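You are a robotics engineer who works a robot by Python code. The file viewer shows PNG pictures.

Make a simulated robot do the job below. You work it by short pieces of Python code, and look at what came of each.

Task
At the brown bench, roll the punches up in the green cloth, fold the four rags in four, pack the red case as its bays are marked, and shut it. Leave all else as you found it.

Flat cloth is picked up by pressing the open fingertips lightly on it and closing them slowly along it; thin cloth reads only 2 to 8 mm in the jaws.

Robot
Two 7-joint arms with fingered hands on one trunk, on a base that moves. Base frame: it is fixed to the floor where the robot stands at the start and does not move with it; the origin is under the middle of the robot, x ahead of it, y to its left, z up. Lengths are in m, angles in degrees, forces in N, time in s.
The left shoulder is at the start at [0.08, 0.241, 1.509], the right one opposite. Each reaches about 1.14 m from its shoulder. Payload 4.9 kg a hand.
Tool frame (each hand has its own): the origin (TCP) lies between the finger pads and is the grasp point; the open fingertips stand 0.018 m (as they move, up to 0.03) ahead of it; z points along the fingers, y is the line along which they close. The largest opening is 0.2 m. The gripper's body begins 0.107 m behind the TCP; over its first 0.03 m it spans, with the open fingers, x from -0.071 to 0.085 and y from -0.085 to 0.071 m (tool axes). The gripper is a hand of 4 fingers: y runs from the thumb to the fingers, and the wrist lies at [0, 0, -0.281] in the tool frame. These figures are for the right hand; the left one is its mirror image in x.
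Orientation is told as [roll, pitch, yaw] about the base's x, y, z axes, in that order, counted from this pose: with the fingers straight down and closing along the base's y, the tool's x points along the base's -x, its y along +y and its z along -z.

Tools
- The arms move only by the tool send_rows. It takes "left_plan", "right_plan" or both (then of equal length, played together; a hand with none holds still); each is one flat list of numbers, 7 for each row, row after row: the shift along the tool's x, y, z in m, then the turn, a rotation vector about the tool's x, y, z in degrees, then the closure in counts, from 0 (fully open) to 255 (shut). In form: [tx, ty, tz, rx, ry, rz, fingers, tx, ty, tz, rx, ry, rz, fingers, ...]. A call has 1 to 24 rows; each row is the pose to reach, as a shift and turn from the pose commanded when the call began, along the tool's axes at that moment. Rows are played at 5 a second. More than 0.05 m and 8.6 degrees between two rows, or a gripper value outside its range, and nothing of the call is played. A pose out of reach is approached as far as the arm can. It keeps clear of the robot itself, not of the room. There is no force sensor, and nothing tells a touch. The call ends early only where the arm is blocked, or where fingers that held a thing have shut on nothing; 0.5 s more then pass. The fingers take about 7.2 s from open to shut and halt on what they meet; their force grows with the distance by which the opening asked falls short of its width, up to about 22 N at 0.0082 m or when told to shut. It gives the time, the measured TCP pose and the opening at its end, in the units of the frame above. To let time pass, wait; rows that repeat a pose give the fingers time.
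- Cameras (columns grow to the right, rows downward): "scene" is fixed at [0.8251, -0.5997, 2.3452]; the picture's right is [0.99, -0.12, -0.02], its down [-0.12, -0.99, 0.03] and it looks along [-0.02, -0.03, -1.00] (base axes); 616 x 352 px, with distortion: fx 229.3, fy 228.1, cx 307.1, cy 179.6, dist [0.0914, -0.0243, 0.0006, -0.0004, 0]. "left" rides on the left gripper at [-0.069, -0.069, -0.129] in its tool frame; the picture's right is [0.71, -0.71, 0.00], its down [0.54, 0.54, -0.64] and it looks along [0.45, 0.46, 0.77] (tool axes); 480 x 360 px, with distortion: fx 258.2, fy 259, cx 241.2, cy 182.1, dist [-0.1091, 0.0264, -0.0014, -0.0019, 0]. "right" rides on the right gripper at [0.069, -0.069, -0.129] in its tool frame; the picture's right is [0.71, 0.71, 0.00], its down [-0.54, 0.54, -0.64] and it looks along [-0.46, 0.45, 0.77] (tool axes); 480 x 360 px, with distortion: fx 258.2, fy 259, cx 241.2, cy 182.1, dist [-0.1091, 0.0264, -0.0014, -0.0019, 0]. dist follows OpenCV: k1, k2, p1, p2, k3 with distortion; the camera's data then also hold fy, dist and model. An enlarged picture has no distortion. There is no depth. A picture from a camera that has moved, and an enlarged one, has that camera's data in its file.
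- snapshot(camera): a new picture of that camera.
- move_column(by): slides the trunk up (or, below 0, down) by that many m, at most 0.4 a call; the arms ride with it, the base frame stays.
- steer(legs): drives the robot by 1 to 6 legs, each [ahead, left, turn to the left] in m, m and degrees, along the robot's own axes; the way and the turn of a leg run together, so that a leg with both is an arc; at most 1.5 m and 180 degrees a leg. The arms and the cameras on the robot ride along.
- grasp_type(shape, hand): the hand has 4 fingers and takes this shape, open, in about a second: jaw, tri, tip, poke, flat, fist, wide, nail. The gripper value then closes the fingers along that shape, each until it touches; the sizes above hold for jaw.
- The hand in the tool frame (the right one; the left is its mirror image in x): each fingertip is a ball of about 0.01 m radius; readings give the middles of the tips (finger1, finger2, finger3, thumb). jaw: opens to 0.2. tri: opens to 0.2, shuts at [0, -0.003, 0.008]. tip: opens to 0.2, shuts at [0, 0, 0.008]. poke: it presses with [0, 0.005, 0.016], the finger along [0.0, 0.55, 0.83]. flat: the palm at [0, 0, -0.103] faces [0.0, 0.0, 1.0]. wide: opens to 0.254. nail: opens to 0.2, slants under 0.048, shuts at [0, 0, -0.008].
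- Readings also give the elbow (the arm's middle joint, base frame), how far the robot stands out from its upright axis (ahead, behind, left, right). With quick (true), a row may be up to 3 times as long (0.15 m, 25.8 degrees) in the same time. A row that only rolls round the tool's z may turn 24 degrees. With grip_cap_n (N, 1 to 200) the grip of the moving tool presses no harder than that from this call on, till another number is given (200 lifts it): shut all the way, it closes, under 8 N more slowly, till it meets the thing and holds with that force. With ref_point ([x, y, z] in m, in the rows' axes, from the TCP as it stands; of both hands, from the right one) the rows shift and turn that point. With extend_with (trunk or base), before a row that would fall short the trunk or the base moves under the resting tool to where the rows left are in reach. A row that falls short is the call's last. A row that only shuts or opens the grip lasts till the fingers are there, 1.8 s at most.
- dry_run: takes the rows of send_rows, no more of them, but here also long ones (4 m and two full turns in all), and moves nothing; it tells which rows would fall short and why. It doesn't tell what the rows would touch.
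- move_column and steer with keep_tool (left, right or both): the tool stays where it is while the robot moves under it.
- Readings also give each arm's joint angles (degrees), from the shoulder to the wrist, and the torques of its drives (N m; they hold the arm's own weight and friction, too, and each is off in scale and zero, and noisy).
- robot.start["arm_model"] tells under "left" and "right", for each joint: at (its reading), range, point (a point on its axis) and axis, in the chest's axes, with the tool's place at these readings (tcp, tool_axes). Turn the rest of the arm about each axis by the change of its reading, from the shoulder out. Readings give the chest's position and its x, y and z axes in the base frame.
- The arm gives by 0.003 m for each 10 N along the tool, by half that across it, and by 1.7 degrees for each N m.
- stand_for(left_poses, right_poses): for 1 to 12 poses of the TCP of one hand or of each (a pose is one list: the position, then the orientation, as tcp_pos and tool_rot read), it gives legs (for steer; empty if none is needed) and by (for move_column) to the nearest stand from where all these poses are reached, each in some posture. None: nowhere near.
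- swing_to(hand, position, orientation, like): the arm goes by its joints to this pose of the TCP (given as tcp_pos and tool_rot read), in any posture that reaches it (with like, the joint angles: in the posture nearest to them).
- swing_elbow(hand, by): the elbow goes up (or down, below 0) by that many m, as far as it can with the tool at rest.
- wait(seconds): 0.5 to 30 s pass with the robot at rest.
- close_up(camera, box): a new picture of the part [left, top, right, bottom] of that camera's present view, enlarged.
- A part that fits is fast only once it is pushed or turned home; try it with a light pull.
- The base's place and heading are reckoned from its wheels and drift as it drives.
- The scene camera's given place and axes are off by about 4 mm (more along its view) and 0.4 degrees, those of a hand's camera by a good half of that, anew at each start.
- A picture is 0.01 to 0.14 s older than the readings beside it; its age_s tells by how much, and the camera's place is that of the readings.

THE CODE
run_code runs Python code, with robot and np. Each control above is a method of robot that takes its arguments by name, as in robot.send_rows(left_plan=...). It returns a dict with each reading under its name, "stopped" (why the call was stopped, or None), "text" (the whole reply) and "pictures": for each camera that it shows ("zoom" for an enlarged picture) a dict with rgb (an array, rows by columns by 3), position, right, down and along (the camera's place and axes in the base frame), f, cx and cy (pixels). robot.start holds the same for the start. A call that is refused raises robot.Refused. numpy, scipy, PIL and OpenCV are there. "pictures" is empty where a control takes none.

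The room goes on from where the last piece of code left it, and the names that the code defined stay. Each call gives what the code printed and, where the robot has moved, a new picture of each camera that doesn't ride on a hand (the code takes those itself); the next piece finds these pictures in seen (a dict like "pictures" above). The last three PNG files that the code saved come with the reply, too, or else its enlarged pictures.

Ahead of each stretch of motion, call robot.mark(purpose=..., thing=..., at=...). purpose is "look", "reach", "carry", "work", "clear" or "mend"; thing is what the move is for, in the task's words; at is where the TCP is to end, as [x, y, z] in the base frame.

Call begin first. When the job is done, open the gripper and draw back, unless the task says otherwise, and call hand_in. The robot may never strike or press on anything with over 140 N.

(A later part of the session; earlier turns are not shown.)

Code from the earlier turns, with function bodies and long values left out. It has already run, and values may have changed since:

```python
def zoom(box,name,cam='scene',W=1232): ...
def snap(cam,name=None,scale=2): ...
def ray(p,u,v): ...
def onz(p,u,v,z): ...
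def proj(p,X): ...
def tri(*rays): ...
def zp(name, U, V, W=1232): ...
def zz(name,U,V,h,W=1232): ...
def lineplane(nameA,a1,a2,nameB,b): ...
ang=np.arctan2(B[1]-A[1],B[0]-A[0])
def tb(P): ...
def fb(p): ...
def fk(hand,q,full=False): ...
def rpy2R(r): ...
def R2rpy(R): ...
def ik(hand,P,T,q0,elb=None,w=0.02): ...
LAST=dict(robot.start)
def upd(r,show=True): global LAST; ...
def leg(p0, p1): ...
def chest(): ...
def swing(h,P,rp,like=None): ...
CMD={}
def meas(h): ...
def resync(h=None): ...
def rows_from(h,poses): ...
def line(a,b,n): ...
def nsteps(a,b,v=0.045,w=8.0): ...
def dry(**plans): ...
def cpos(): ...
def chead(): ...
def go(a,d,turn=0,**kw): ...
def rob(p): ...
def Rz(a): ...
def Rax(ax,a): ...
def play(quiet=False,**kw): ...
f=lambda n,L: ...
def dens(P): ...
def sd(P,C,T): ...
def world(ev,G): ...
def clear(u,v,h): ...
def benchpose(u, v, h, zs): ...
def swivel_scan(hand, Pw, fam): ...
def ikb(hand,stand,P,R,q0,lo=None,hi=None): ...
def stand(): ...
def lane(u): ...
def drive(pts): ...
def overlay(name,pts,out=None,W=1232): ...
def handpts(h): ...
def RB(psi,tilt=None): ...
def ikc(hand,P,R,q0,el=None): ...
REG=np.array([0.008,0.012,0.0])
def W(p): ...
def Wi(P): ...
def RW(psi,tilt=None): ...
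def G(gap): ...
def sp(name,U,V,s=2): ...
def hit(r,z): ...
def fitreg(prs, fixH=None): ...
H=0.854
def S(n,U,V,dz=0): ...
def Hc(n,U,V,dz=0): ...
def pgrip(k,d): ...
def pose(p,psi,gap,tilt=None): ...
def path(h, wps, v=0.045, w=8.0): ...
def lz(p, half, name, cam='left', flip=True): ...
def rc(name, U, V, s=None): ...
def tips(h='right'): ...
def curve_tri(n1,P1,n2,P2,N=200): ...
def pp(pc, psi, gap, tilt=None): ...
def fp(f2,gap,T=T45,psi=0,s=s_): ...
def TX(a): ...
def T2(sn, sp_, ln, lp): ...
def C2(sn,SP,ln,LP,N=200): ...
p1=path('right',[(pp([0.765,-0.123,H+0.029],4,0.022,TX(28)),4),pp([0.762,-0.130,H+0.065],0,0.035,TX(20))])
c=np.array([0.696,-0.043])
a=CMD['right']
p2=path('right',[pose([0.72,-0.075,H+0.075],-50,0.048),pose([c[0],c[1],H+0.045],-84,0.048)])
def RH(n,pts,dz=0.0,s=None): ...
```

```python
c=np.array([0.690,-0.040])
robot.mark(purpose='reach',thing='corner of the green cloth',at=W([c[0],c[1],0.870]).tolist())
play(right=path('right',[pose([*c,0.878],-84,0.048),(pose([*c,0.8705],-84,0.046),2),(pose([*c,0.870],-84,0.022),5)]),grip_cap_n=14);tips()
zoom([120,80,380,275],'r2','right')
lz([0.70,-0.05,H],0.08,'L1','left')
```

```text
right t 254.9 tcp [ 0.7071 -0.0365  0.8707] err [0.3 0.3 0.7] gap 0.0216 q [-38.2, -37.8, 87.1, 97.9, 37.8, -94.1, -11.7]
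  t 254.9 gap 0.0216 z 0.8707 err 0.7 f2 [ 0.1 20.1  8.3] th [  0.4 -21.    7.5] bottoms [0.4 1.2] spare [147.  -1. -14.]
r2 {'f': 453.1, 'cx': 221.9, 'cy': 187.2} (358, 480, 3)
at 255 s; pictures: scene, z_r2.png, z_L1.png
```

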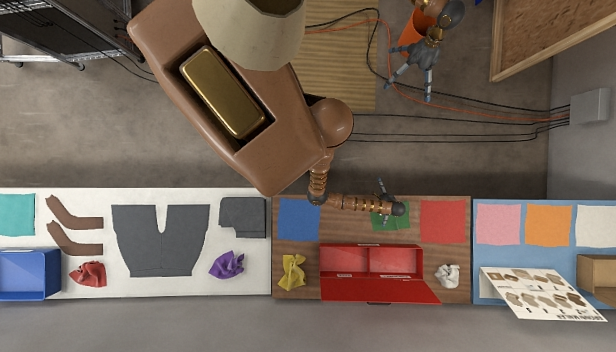

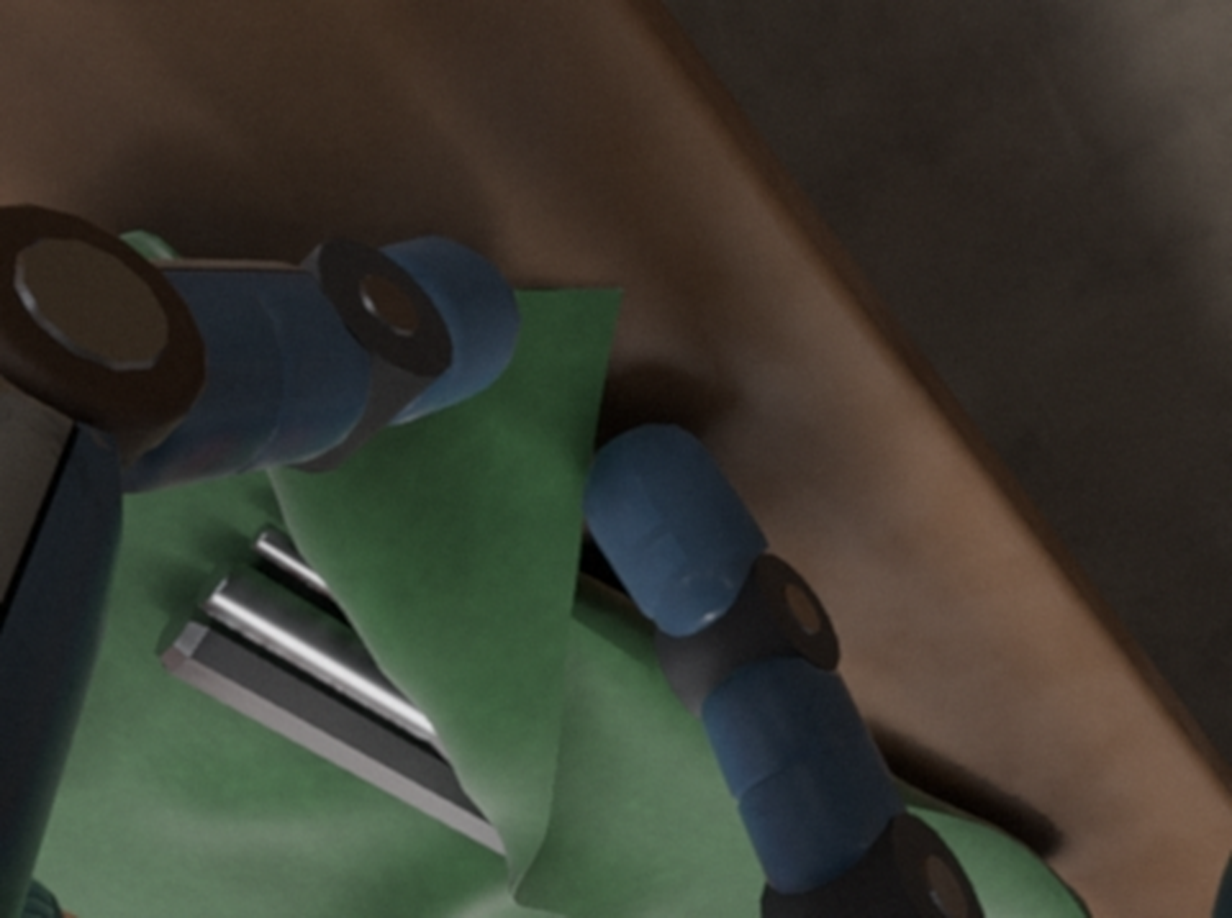

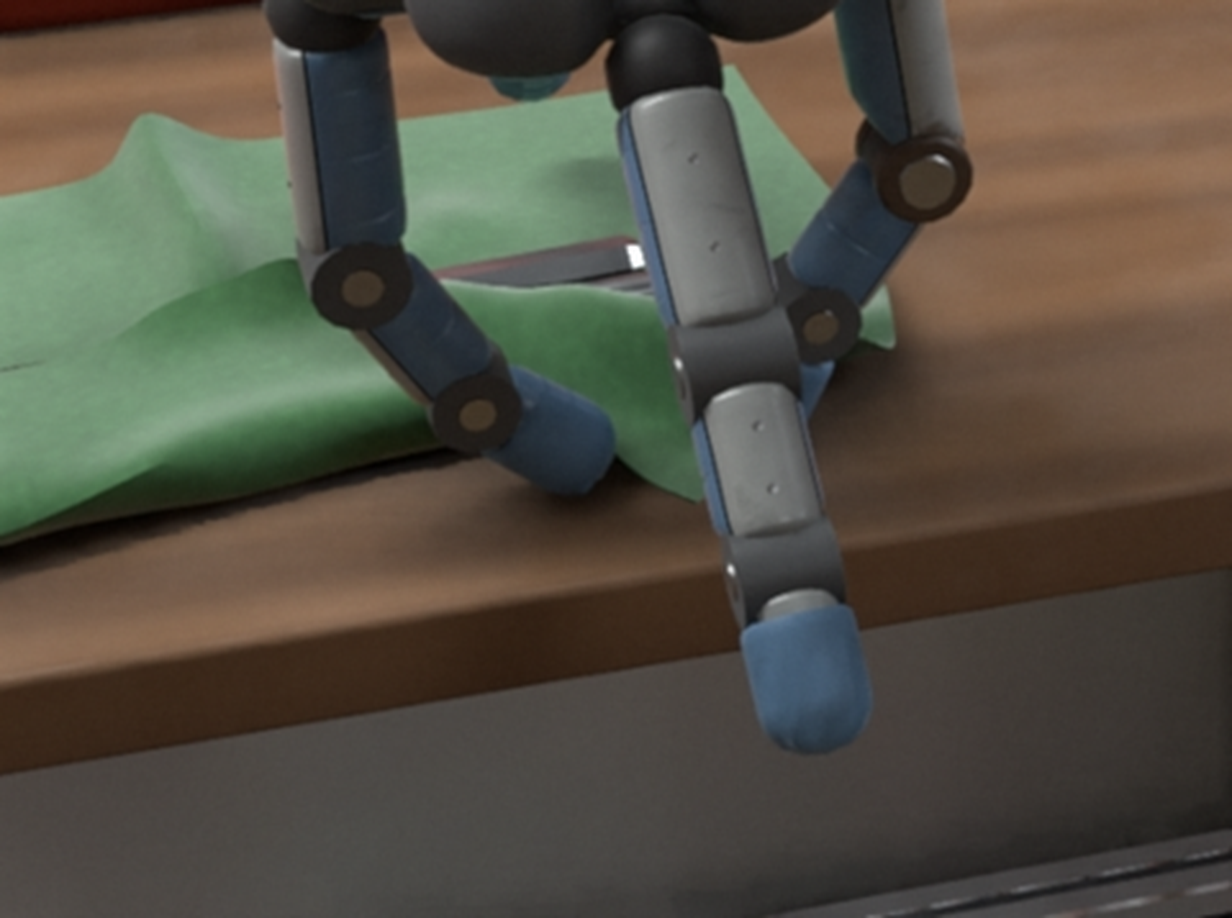

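```python
play(right=path('right',[(pose([*c,0.870],-84,0.0),5)]));tips()
zoom([120,80,380,275],'r2','right')
lz([0.70,-0.05,H],0.08,'L1','left')
```

```text
right t 258.1 tcp [ 0.7071 -0.0365  0.8707] err [0.3 0.3 0.7] gap 0.0024 q [-38.2, -37.8, 87.1, 97.9, 37.8, -94.1, -11.7]
  t 258.1 gap 0.0024 z 0.8707 err 0.7 f2 [0.  8.8 7.3] th [  0.1 -10.    7.9] bottoms [1.4 0.8] spare [143.  -0. -10.]
r2 {'f': 453.1, 'cx': 221.9, 'cy': 187.2} (358, 480, 3)
at 258 s; pictures: scene, z_r2.png, z_L1.png
```

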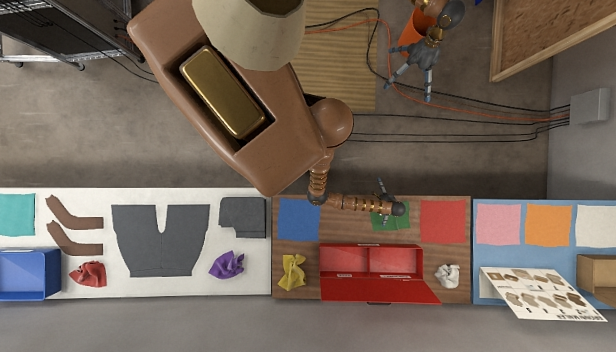

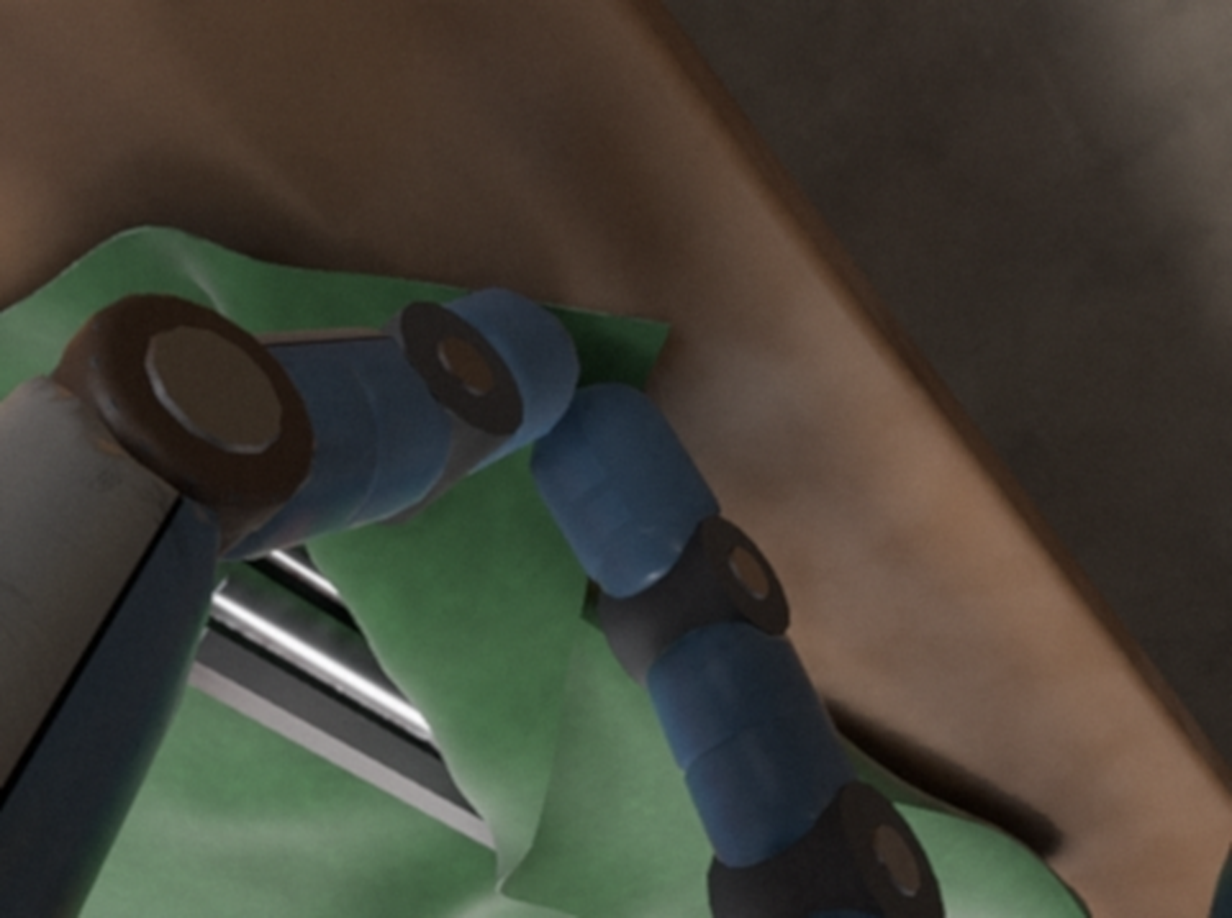

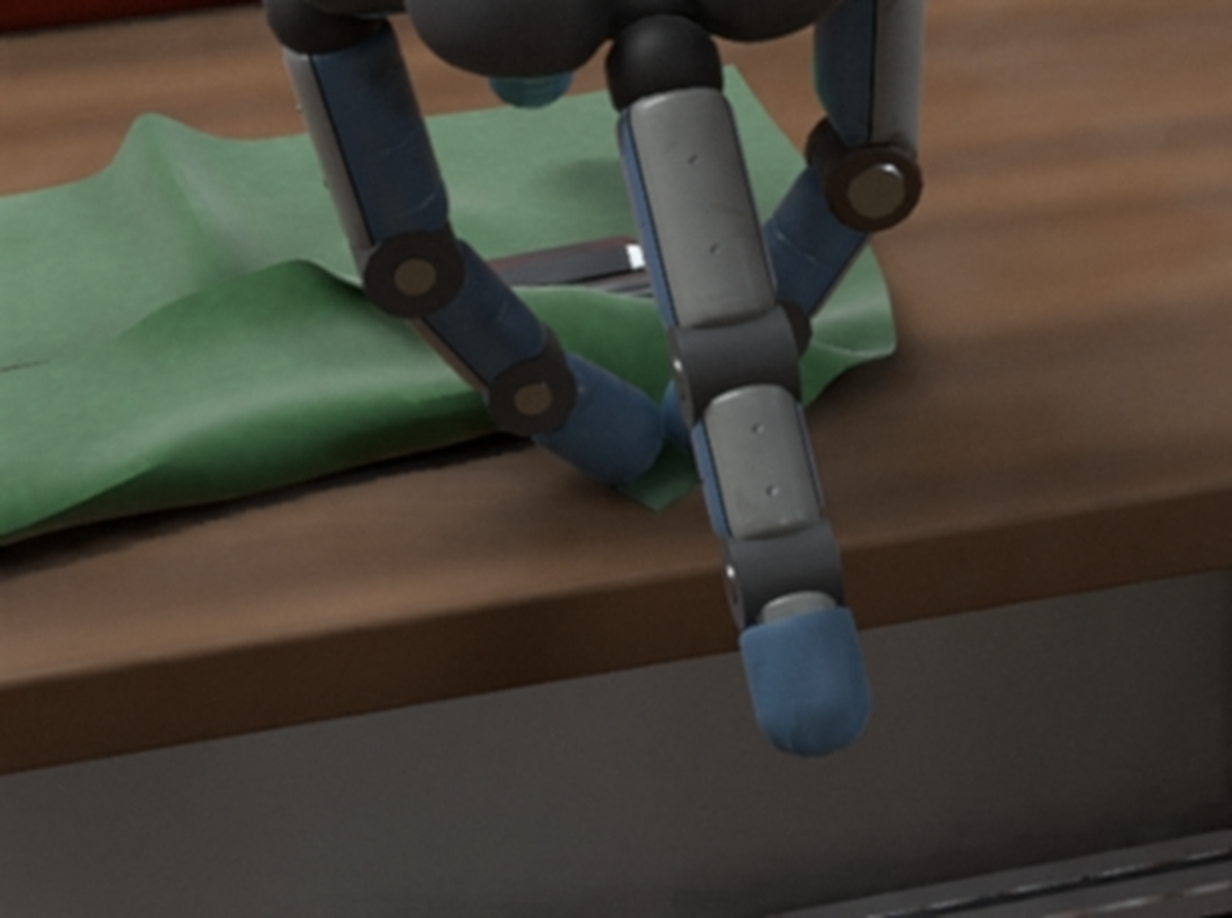

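```python
c=np.array([0.681,-0.057])
robot.mark(purpose='mend',thing='corner of the green cloth',at=W([c[0],c[1],0.869]).tolist())
play(right=path('right',[(pose([0.690,-0.040,0.884],-84,0.004),2),(pose([*c,0.897],-74,0.046),7)]));tips()
zoom([120,80,380,275],'r2','right')
lz([0.70,-0.05,H],0.08,'L1','left')
```

```text
right t 260.5 tcp [ 0.6984 -0.0538  0.8967] err [ 0.5 -0.  -0.3] gap 0.045 q [-37.2, -41.3, 87.0, 100.0, 41.3, -95.1, -20.8]
  t 260.5 gap 0.045 z 0.8967 err -0.3 f2 [-0.2 31.7  8.1] th [  0.6 -31.6   8.1] bottoms [26.6 26.6] spare [146.   0. -13.]
r2 {'f': 453.1, 'cx': 221.9, 'cy': 187.2} (358, 480, 3)
at 261 s; pictures: scene, z_r2.png, z_L1.png
```

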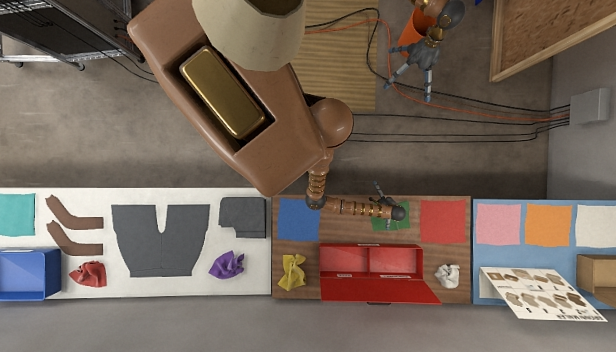

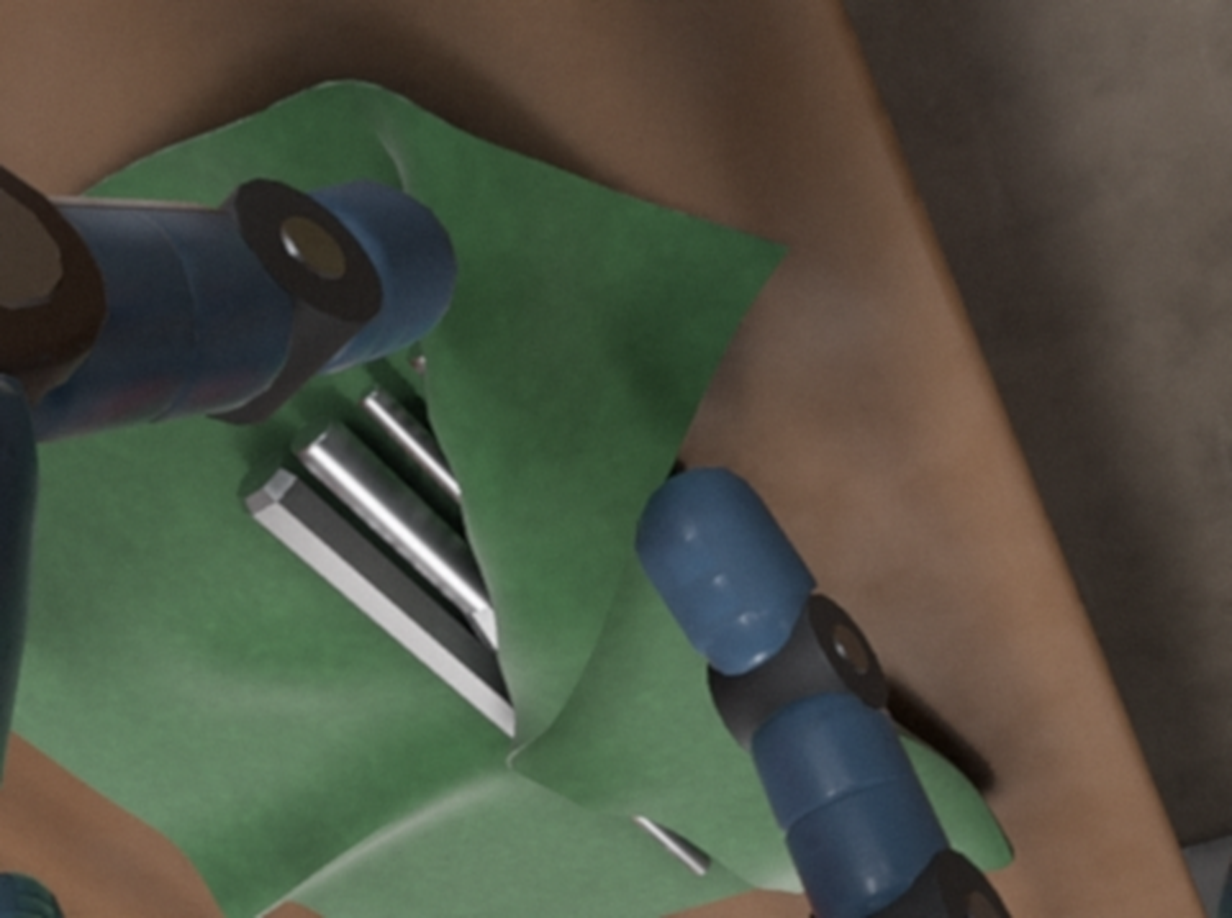

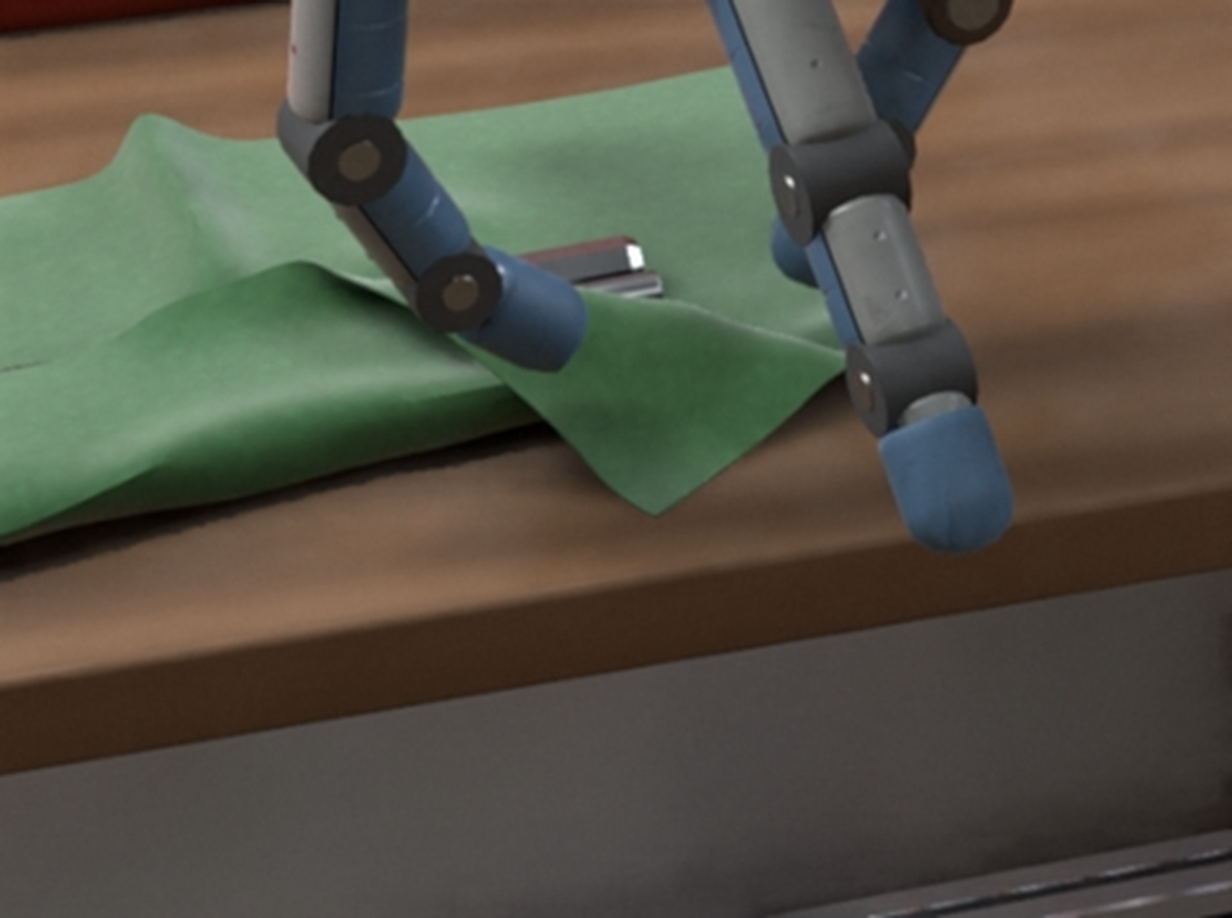

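```python
RH('r2',[(790,245,0.001),(735,330,0.003),(680,455,0.008),(620,600,0.016),(620,195,0.002),(470,135,0.004),(350,82,0.01),(240,120,0.004),(90,190,0.001),(395,160,0.012),(420,360,0.006),(372,398,0.006),(262,497,0.007)]);
for p in [(655,515,0.001),(550,420,0.008),(845,365,0.005),(700,308,0.018),(780,335,0.014),(590,295,0.02)]:print(p,Wi(zz('L1',p[0],p[1],H+p[2])).round(4))
```

```text
(790, 245, 0.001) [ 0.6933 -0.0218]
(735, 330, 0.003) [ 0.7027 -0.036 ]
(680, 455, 0.008) [ 0.719  -0.0546]
(620, 600, 0.016) [ 0.7394 -0.0777]
(620, 195, 0.002) [ 0.6716 -0.0417]
(470, 135, 0.004) [ 0.651  -0.0565]
(350, 82, 0.01) [ 0.6342 -0.0653]
(240, 120, 0.004) [ 0.6324 -0.0851]
(90, 190, 0.001) [ 0.6306 -0.1146]
(395, 160, 0.012) [ 0.6463 -0.0657]
(420, 360, 0.006) [ 0.6802 -0.0848]
(372, 398, 0.006) [ 0.6827 -0.0966]
(262, 497, 0.007) [ 0.6909 -0.1273]
(655, 515, 0.001) [ 0.6941 -0.0184  0.855 ]
(550, 420, 0.008) [ 0.713  -0.0534  0.862 ]
(845, 365, 0.005) [ 0.6453 -0.063   0.859 ]
(700, 308, 0.018) [ 0.6758 -0.0765  0.872 ]
(780, 335, 0.014) [ 0.6591 -0.0657  0.868 ]
(590, 295, 0.02) [ 0.6997 -0.0863  0.874 ]
at 261 s; pictures: none, as the robot has not moved
```

```python
def Rdir(bear,pitch,roll=0):
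    # tool z toward bench bearing 'bear' (deg from +u), 'pitch' deg below level; roll 0: tool y (fingers) up, thumb down
    b=np.radians(bear);p=np.radians(pitch)
    z=np.array([np.cos(b)*np.cos(p),np.sin(b)*np.cos(p),-np.sin(p)]);y=np.array([np.cos(b)*np.sin(p),np.sin(b)*np.sin(p),np.cos(p)]);x=np.cross(y,z)
    return Rz(REG[2])@Rz(np.degrees(ang))@np.c_[x,y,z]@Rz(roll)
def dryq(**plans):
    try:r=robot.dry_run(**{h+'_plan':rows_from(h,p) for h,p in plans.items()});return r['text'].split('\n')
    except robot.Refused as e:return ['refused '+str(e)]
ql=LAST['left_joint angles']
for dz in (0.15,0.3):
  for u in (0.5,0.65,0.8):
    for v in (0.0,-0.08):
      best=None
      for bear in (-90,-70,-50):
        for pitch in (15,30,45):
          R=Rdir(bear,pitch,0);P=W([u,v,0.87+dz])
          q,e,a,el=ikc('left',P,R,[-60,80,-80,40,80,-50,-100],W([0.35,0.5,1.3]))
          if e<0.002 and a<1:
              Cp,Ca=chest();_,_,pts=fk('left',q,True)
              # clearance of upper arm and forearm to the right shoulder
              sr=np.array([0.088,-0.222,0]);seg=np.r_[np.linspace(pts[1],pts[3],20),np.linspace(pts[3],pts[5],20)]
              cl=np.linalg.norm(seg-sr,axis=1).min()
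              if best is None or cl>best[0]:best=(round(cl,3),bear,pitch,q.round(),np.round(pts[3],2),np.round(pts[5],2))
      print(dz,u,v,best)
```

```text
0.15 0.5 0.0 (np.float64(0.412), -70, 15, array([-47.,  29., -60.,  75.,  41., -17., -18.]), array([ 0.22,  0.06, -0.39]), array([ 0.13, -0.34, -0.41]))
0.15 0.5 -0.08 (np.float64(0.387), -70, 15, array([-65.,  34., -46.,  61.,  42., -13., -19.]), array([ 0.17, -0.01, -0.36]), array([ 0.08, -0.41, -0.41]))
0.15 0.65 0.0 (np.float64(0.36), -70, 15, array([-55.,  47., -61.,  45., 119., -14., -83.]), array([ 0.25, -0.04, -0.29]), array([ 0.25, -0.44, -0.41]))
0.15 0.65 -0.08 (np.float64(0.281), -50, 15, array([-73.,  54., -67.,  31., 125.,  14., -70.]), array([ 0.16, -0.11, -0.25]), array([ 0.11, -0.49, -0.41]))
0.15 0.8 0.0 None
0.15 0.8 -0.08 None
0.3 0.5 0.0 (np.float64(0.318), -90, 15, array([-38.,  53., -78.,  80.,  91., -25., -41.]), array([ 0.35,  0.  , -0.27]), array([ 0.22, -0.39, -0.26]))
0.3 0.5 -0.08 (np.float64(0.294), -70, 15, array([-58.,  40., -55.,  80.,  25., -29.,   7.]), array([ 0.22, -0.02, -0.33]), array([ 0.08, -0.41, -0.26]))
0.3 0.65 0.0 (np.float64(0.33), -70, 15, array([-49.,  47., -54.,  67.,  61., -26., -26.]), array([ 0.29, -0.03, -0.29]), array([ 0.25, -0.44, -0.26]))
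0.3 0.65 -0.08 (np.float64(0.287), -50, 15, array([-72.,  45., -33.,  59.,  -3., -27.,  26.]), array([ 0.17, -0.08, -0.29]), array([ 0.11, -0.49, -0.26]))
0.3 0.8 0.0 (np.float64(0.275), -50, 15, array([-68.,  55., -27.,  38.,  39., -16., -19.]), array([ 0.22, -0.11, -0.23]), array([ 0.27, -0.52, -0.26]))
0.3 0.8 -0.08 None
at 261 s; pictures: none, as the robot has not moved
```

```python
def lpose(p,bear,pitch,roll=0,gap=0.04):return [W(p),Rdir(bear,pitch,roll),G(gap)]
print(Wi(CMD['left'][0]).round(3),(Rz(-np.degrees(ang))@CMD['left'][1]).round(2))
rp=pose([0.5,-0.27,0.87+0.25],0,0.04)
for dz in (0.0,0.1,0.2,0.3):
  for roll in (0,180):
    L=[lpose([0.62,0.2,1.2],-60,30,roll)]+[lpose([u,0.02,0.87+dz],-70,20,roll) for u in (0.6,0.5,0.42)]
    t=dryq(left=L,right=[rp]*len(L));print(dz,roll,t[:-2] if len(t)>2 else t)
```

```text
[0.681 0.588 1.242] [[ 0.48 -0.87 -0.11]
 [-0.84 -0.42 -0.33]
 [ 0.24  0.25 -0.94]]
0.0 0 ['every row is in reach']
0.0 180 ['every row is in reach']
0.1 0 ['every row is in reach']
0.1 180 ['every row is in reach']
0.2 0 ['every row is in reach']
0.2 180 ['every row is in reach']
0.3 0 ['every row is in reach']
0.3 180 ['every row is in reach']
at 261 s; pictures: scene
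```

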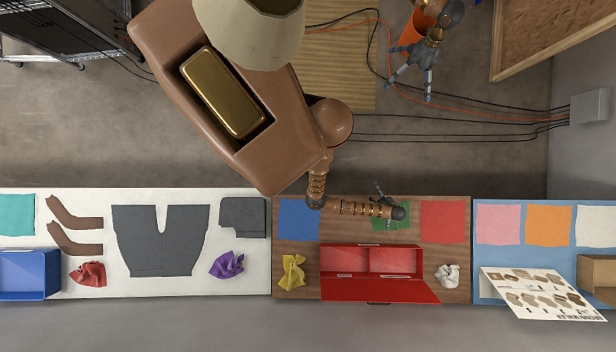

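```python
import re
def lreach(u,dz,bear,pitch,roll=0,z=0.87,rp=None):
    vs=np.arange(0.10,-0.36,-0.03)
    L=[lpose([min(u,0.62),0.25,1.15+dz/2],bear,pitch,roll)]+[lpose([u,v,z+dz],bear,pitch,roll) for v in vs]
    rp=rp or pose([0.45,-0.40,1.0+dz],0,0.04)
    r=robot.dry_run(left_plan=rows_from('left',L),right_plan=rows_from('right',[rp]*len(L)))
    return r,vs
r,vs=lreach(0.55,0.2,-70,30);print(r['text']);print({k:v for k,v in r.items() if k not in('text','pictures')})
```

```text
left hand would fall short: row 13, 14, 15, 16, 17 (row 13: the arm is stretched; short by 0.02 m and 0.0 degrees; no clear posture reaches the last pose from here; it does with the base -0.141 m ahead and -0.141 to the left and the trunk moved by -0.3; with extend_with the robot looks for a place from which the rows are in reach)
left fingertips at the last pose, as now bent (base frame): [[0.937, -1.149, 1.076], [1.096, -1.187, 1.16], [1.222, -1.083, 1.076], [1.071, -1.08, 0.97]]
right fingertips at the last pose, as now bent (base frame): [[0.833, -1.149, 1.212], [0.982, -1.134, 1.192], [1.123, -1.183, 1.213], [0.974, -1.198, 1.191]]
{'stopped': None, 'left hand would fall short': 'row 13, 14, 15, 16, 17 (row 13: the arm is stretched; short by 0.02 m and 0.0 degrees; no clear posture reaches the last pose from here; it does with the base -0.141 m ahead and -0.141 to the left and the trunk moved by -0.3; with extend_with the robot looks for a place from which the rows are in reach)', 'left fingertips at the last pose, as now bent (base frame)': [[0.937, -1.149, 1.076], [1.096, -1.187, 1.16], [1.222, -1.083, 1.076], [1.071, -1.08, 0.97]], 'right fingertips at the last pose, as now bent (base frame)': [[0.833, -1.149, 1.212], [0.982, -1.134, 1.192], [1.123, -1.183, 1.213], [0.974, -1.198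, 1.191]]}
at 261 s; pictures: scene
```

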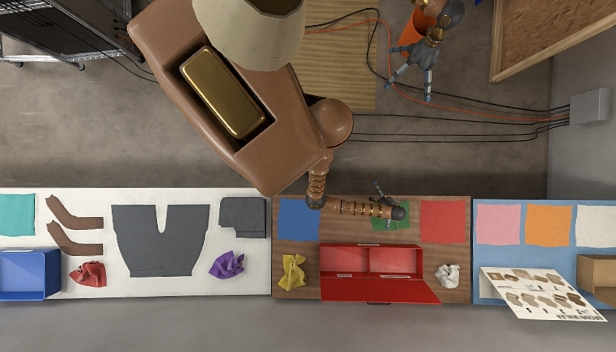

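```python
def lim(r,vs):
    s=r.get('left hand would fall short')
    if not s:return 'all'
    k=int(re.search(r'row (\d+)',s).group(1));why=re.search(r'\(row \d+: ([^;]*)',s).group(1)
    return ('%.2f'%vs[k-3] if k>=3 else 'none')+{'the arm is stretched':'s'}.get(why,'['+why[:28]+']')
for dz in (0.1,0.2,0.3):
  for bear,pitch in ((-90,25),(-70,25),(-90,45),(-60,45),(-70,70),(-70,90)):
    print(dz,bear,pitch,[ (u,lim(*lreach(u,dz,bear,pitch))) for u in (0.3,0.4,0.5,0.6,0.7,0.8)])
```

```text
0.1 -90 25 [(0.3, '-0.26s'), (0.4, '-0.20s'), (0.5, '-0.14s'), (0.6, '-0.02s'), (0.7, 'nones'), (0.8, 'nones')]
0.1 -70 25 [(0.3, '-0.23[the arm would meet the robot]'), (0.4, '-0.23s'), (0.5, '-0.17s'), (0.6, '-0.11s'), (0.7, '0.01s'), (0.8, 'nones')]
0.1 -90 45 [(0.3, '-0.23[the arm would meet the robot]'), (0.4, '-0.20s'), (0.5, '-0.11s'), (0.6, '-0.02s'), (0.7, 'nones'), (0.8, 'nones')]
0.1 -60 45 [(0.3, '-0.23[the arm would meet the robot]'), (0.4, '-0.20[the arm would meet the robot]'), (0.5, '-0.17s'), (0.6, '-0.11s'), (0.7, '0.01s'), (0.8, 'nones')]
0.1 -70 70 [(0.3, 'none[the arm would meet the other]'), (0.4, 'none[the arm would meet the other]'), (0.5, '-0.08s'), (0.6, '0.01s'), (0.7, 'nones'), (0.8, 'nones')]
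0.1 -70 90 [(0.3, 'none[the arm would meet the other]'), (0.4, 'none[the arm would meet the other]'), (0.5, '0.04s'), (0.6, 'nones'), (0.7, 'nones'), (0.8, 'nones')]
0.2 -90 25 [(0.3, '-0.29[the arm would meet the robot]'), (0.4, '-0.26s'), (0.5, '-0.20s'), (0.6, '-0.08s'), (0.7, '0.04s'), (0.8, 'nones')]
0.2 -70 25 [(0.3, 'none[joint 4 at its end (1 is at ]'), (0.4, '-0.29[the arm would meet the robot]'), (0.5, '-0.23s'), (0.6, '-0.17s'), (0.7, '-0.05s'), (0.8, '0.10s')]
0.2 -90 45 [(0.3, '-0.26[the arm would meet the robot]'), (0.4, '-0.23s'), (0.5, '-0.17[the arm would meet the other]'), (0.6, '-0.08s'), (0.7, '0.04s'), (0.8, 'nones')]
0.2 -60 45 [(0.3, '-0.17[the arm would meet the other]'), (0.4, '-0.26s'), (0.5, '-0.20s'), (0.6, '-0.14[the arm would meet the other]'), (0.7, '-0.05s'), (0.8, '0.07s')]
0.2 -70 70 [(0.3, 'none[the arm would meet the other]'), (0.4, 'none[the arm would meet the other]'), (0.5, '-0.08[the arm would meet the other]'), (0.6, '-0.02[the arm would meet the other]'), (0.7, '0.10s'), (0.8, 'nones')]
0.2 -70 90 [(0.3, 'none[the arm would meet the other]'), (0.4, 'none[the arm would meet the other]'), (0.5, '0.04[the arm would meet the other]'), (0.6, '0.10[the arm would meet the other]'), (0.7, 'nones'), (0.8, 'nones')]
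0.3 -90 25 [(0.3, '-0.32[the arm would meet the robot]'), (0.4, '-0.29s'), (0.5, '-0.23[the arm would meet the other]'), (0.6, '-0.14s'), (0.7, '-0.02s'), (0.8, 'nones')]
0.3 -70 25 [(0.3, 'none[joint 4 at its end (1 is at ]'), (0.4, '-0.32[the arm would meet the robot]'), (0.5, '-0.26s'), (0.6, '-0.20s'), (0.7, '-0.11s'), (0.8, '0.04s')]
0.3 -90 45 [(0.3, 'none[the arm would meet the other]'), (0.4, '-0.23[the arm would meet the other]'), (0.5, '-0.17[the arm would meet the other]'), (0.6, '-0.11[the arm would meet the other]'), (0.7, '0.01s'), (0.8, 'nones')]
0.3 -60 45 [(0.3, 'none[the arm would meet the other]'), (0.4, 'none[the arm would meet the other]'), (0.5, '-0.20[the arm would meet the other]'), (0.6, '-0.14[the arm would meet the other]'), (0.7, '-0.08[the arm would meet the other]'), (0.8, '0.04s')]
0.3 -70 70 [(0.3, 'none[the arm would meet the other]'), (0.4, 'none[the arm would meet the other]'), (0.5, '-0.08[the arm would meet the other]'), (0.6, '-0.02[the arm would meet the other]'), (0.7, '0.07s'), (0.8, 'nones')]
0.3 -70 90 [(0.3, 'none[the arm would meet the other]'), (0.4, 'none[the arm would meet the other]'), (0.5, '0.04[the arm would meet the other]'), (0.6, '0.10[the arm would meet the other]'), (0.7, 'none[the arm would meet the other]'), (0.8, 'nones')]
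at 261 s; pictures: scene
```

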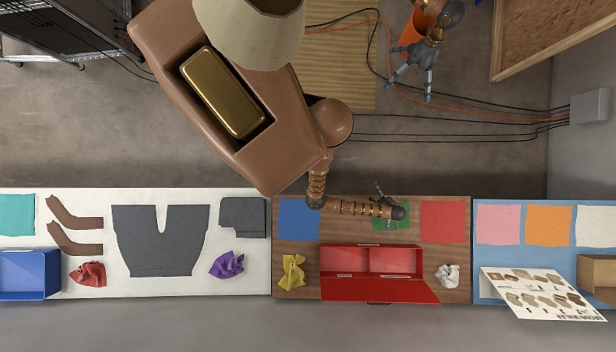

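```python
RH('r2',[(262,497,0.007),(400,625,0.007),(510,720,0.007),(705,868,0.012),(635,818,0.012),(515,765,0.02),(1012,858,0.01),(290,895,0.015)]);
print(S('S1',500,374,0.007),S('S1',720,552,0.015),S('S1',422,574),S('S1',864,530))
dryq(right=[pose([0.705,-0.09,0.89],12,0.09),pose([0.705,-0.05,0.8675],12,0.09),fp([0.71,0.06,H-0.03],0.042),fp([0.71,0.017,H-0.03],0.042),pp([0.68,-0.04,H+0.07],0,0,TX(0)),pp([0.65,-0.10,H+0.025],-10,0,TX(28))])
```

```text
(262, 497, 0.007) [ 0.6909 -0.1273]
(400, 625, 0.007) [ 0.7323 -0.1247]
(510, 720, 0.007) [ 0.7698 -0.1209]
(705, 868, 0.012) [ 0.838  -0.1052]
(635, 818, 0.012) [ 0.8103 -0.1106]
(515, 765, 0.02) [ 0.7695 -0.1188]
(1012, 858, 0.01) [ 0.8741 -0.0377]
(290, 895, 0.015) [ 0.794  -0.1994]
[ 0.688  -0.1283  0.861 ] [ 0.8027 -0.2211  0.869 ] [ 0.6498 -0.2375  0.854 ] [ 0.8846 -0.2125  0.854 ]
at 261 s; pictures: scene
```

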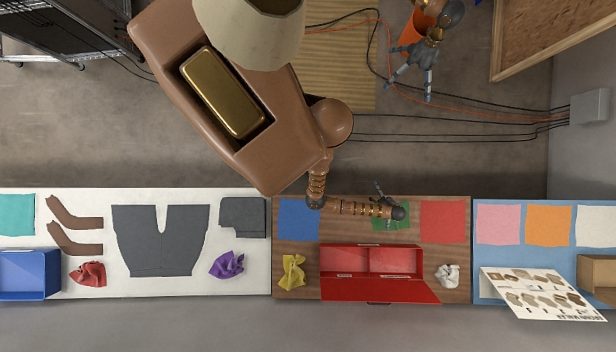

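```python
c=np.array([0.705,-0.092]);TT=([-0.267,0.964,0],-4)
robot.mark(purpose='mend',thing='corner of the green cloth',at=W([0.707,-0.055,0.8675]).tolist())
p=path('right',[pp([0.695,-0.075,0.905],-30,0.075,TT),pp([*c,0.895],15.5,0.092,TT),pp([*c,0.866],15.5,0.092,TT),(pp([*c,0.860],15.5,0.092,TT),2),(pp([c[0]+0.002,c[1]+0.026,0.860],15.5,0.092,TT),7)])
print(dryq(right=p[::2]))
play(right=p);tips()
zoom([90,60,410,300],'r2','right')
lz([0.74,-0.08,H],0.15,'L1','left')
```

```text
['every row is in reach', 'right fingertips at the last pose, as now bent (base frame): [[1.127, -0.89, 0.871], [1.268, -0.836, 0.86], [1.415, -0.846, 0.891], [1.277, -0.9, 0.86]]']
right t 265.4 tcp [ 0.7238 -0.0643  0.8696] err [ 0.2 -1.3  1.6] gap 0.0918 q [-41.1, -50.8, 79.2, 93.8, 51.3, -80.3, -105.8]
  t 265.4 gap 0.0918 z 0.8696 err 1.6 f2 [ 0.  55.3  7.7] th [ -0.5 -55.    7.7] bottoms [-0.1 -0.1] spare [146.   0. -13.]
r2 {'f': 360.1, 'cx': 224.5, 'cy': 181.7} (358, 480, 3)
at 265 s; pictures: scene, z_r2.png, z_L1.png
```

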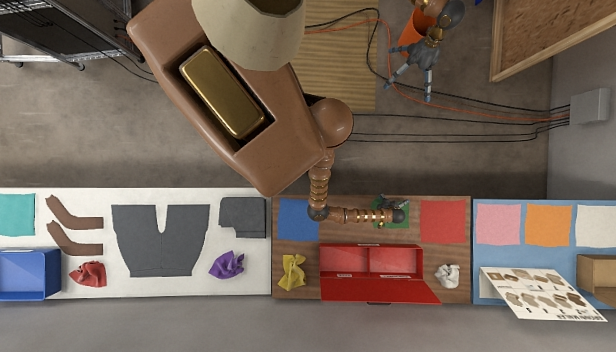

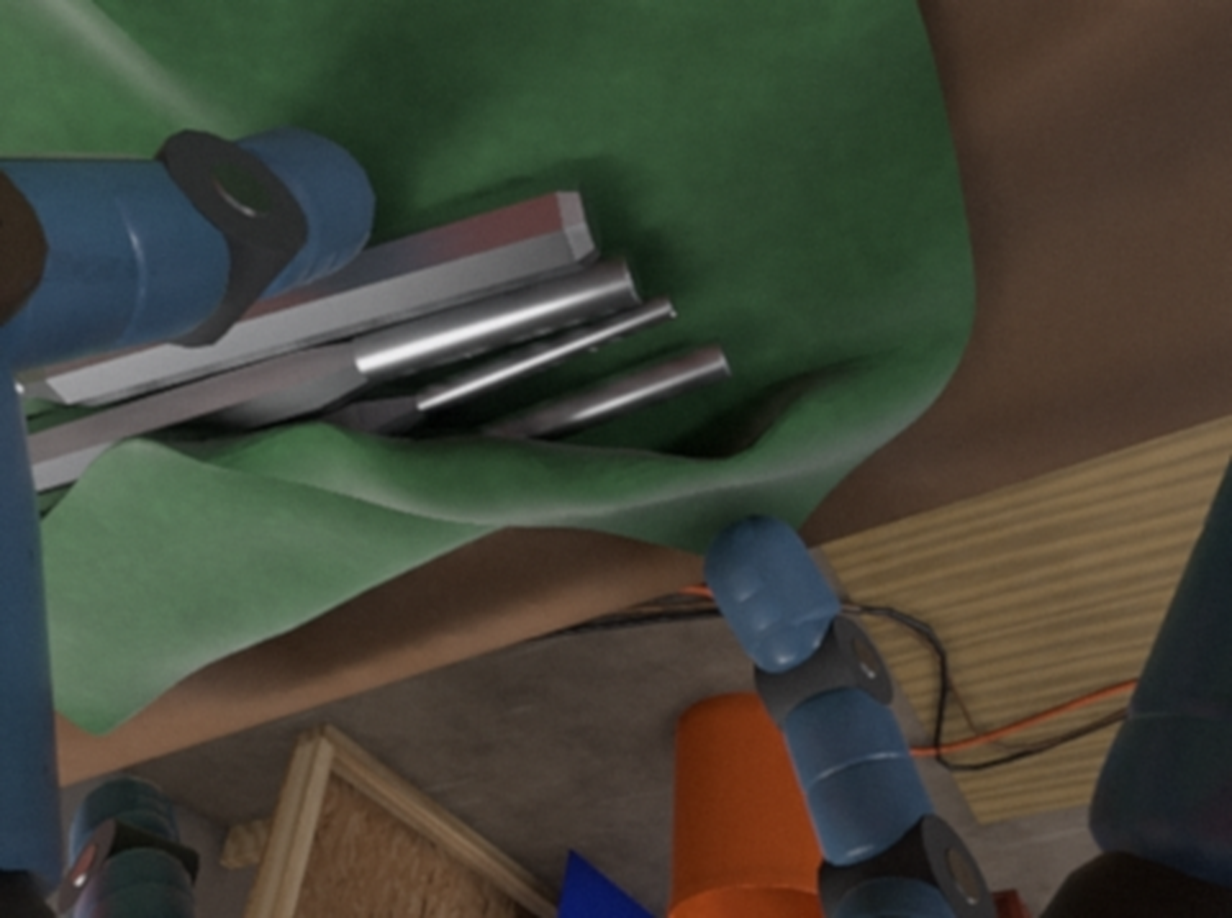

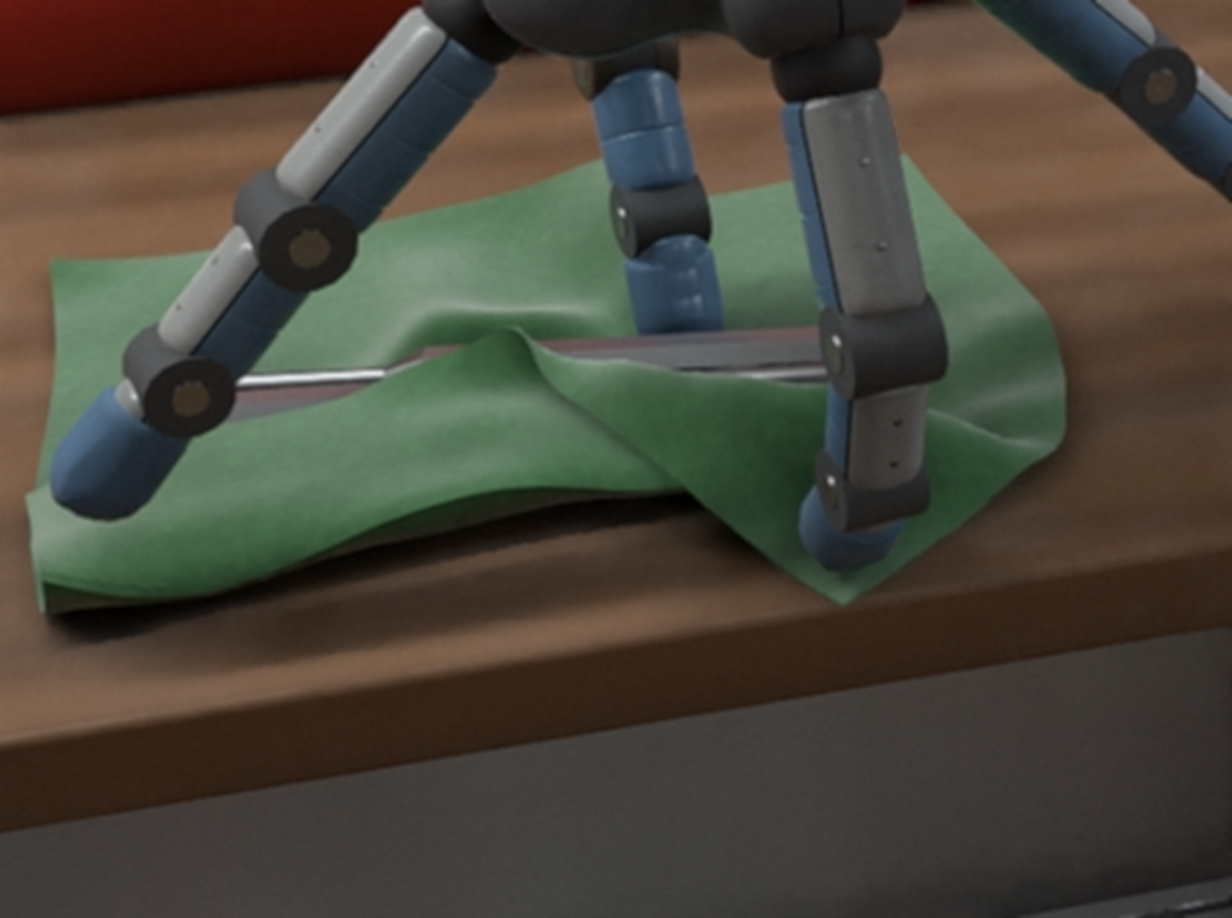

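```python
RH('r2',[(580,228,0.007),(632,283,0.007),(672,308,0.007),(725,362,0.007),(60,385,0.007),(360,362,0.007),(420,403,0.007),(100,732,0.01),(1232,420,0),(60,785,0)]);
print(Wi(zz('L1',843,603,H)),Wi(zz('L1',843,612,H)))
lz([0.76,-0.10,H],0.16,'S1','scene')
lz([0.79,-0.09,H],0.08,'L2','left');snap('right','r1')
```

```text
(580, 228, 0.007) [ 0.688  -0.0974]
(632, 283, 0.007) [ 0.6854 -0.0847]
(672, 308, 0.007) [ 0.6817 -0.0773]
(725, 362, 0.007) [ 0.6784 -0.0629]
(60, 385, 0.007) [ 0.7888 -0.1151]
(360, 362, 0.007) [ 0.7355 -0.093 ]
(420, 403, 0.007) [ 0.7316 -0.0804]
(100, 732, 0.01) [ 0.8756 -0.0293]
(1232, 420, 0) [ 0.6013 -0.0012]
(60, 785, 0) [ 0.9311 -0.0028]
[0.6955 0.0031 0.854 ] [0.6959 0.0067 0.854 ]
at 265 s; pictures: z_S1.png, z_L2.png, s_r1.png
```

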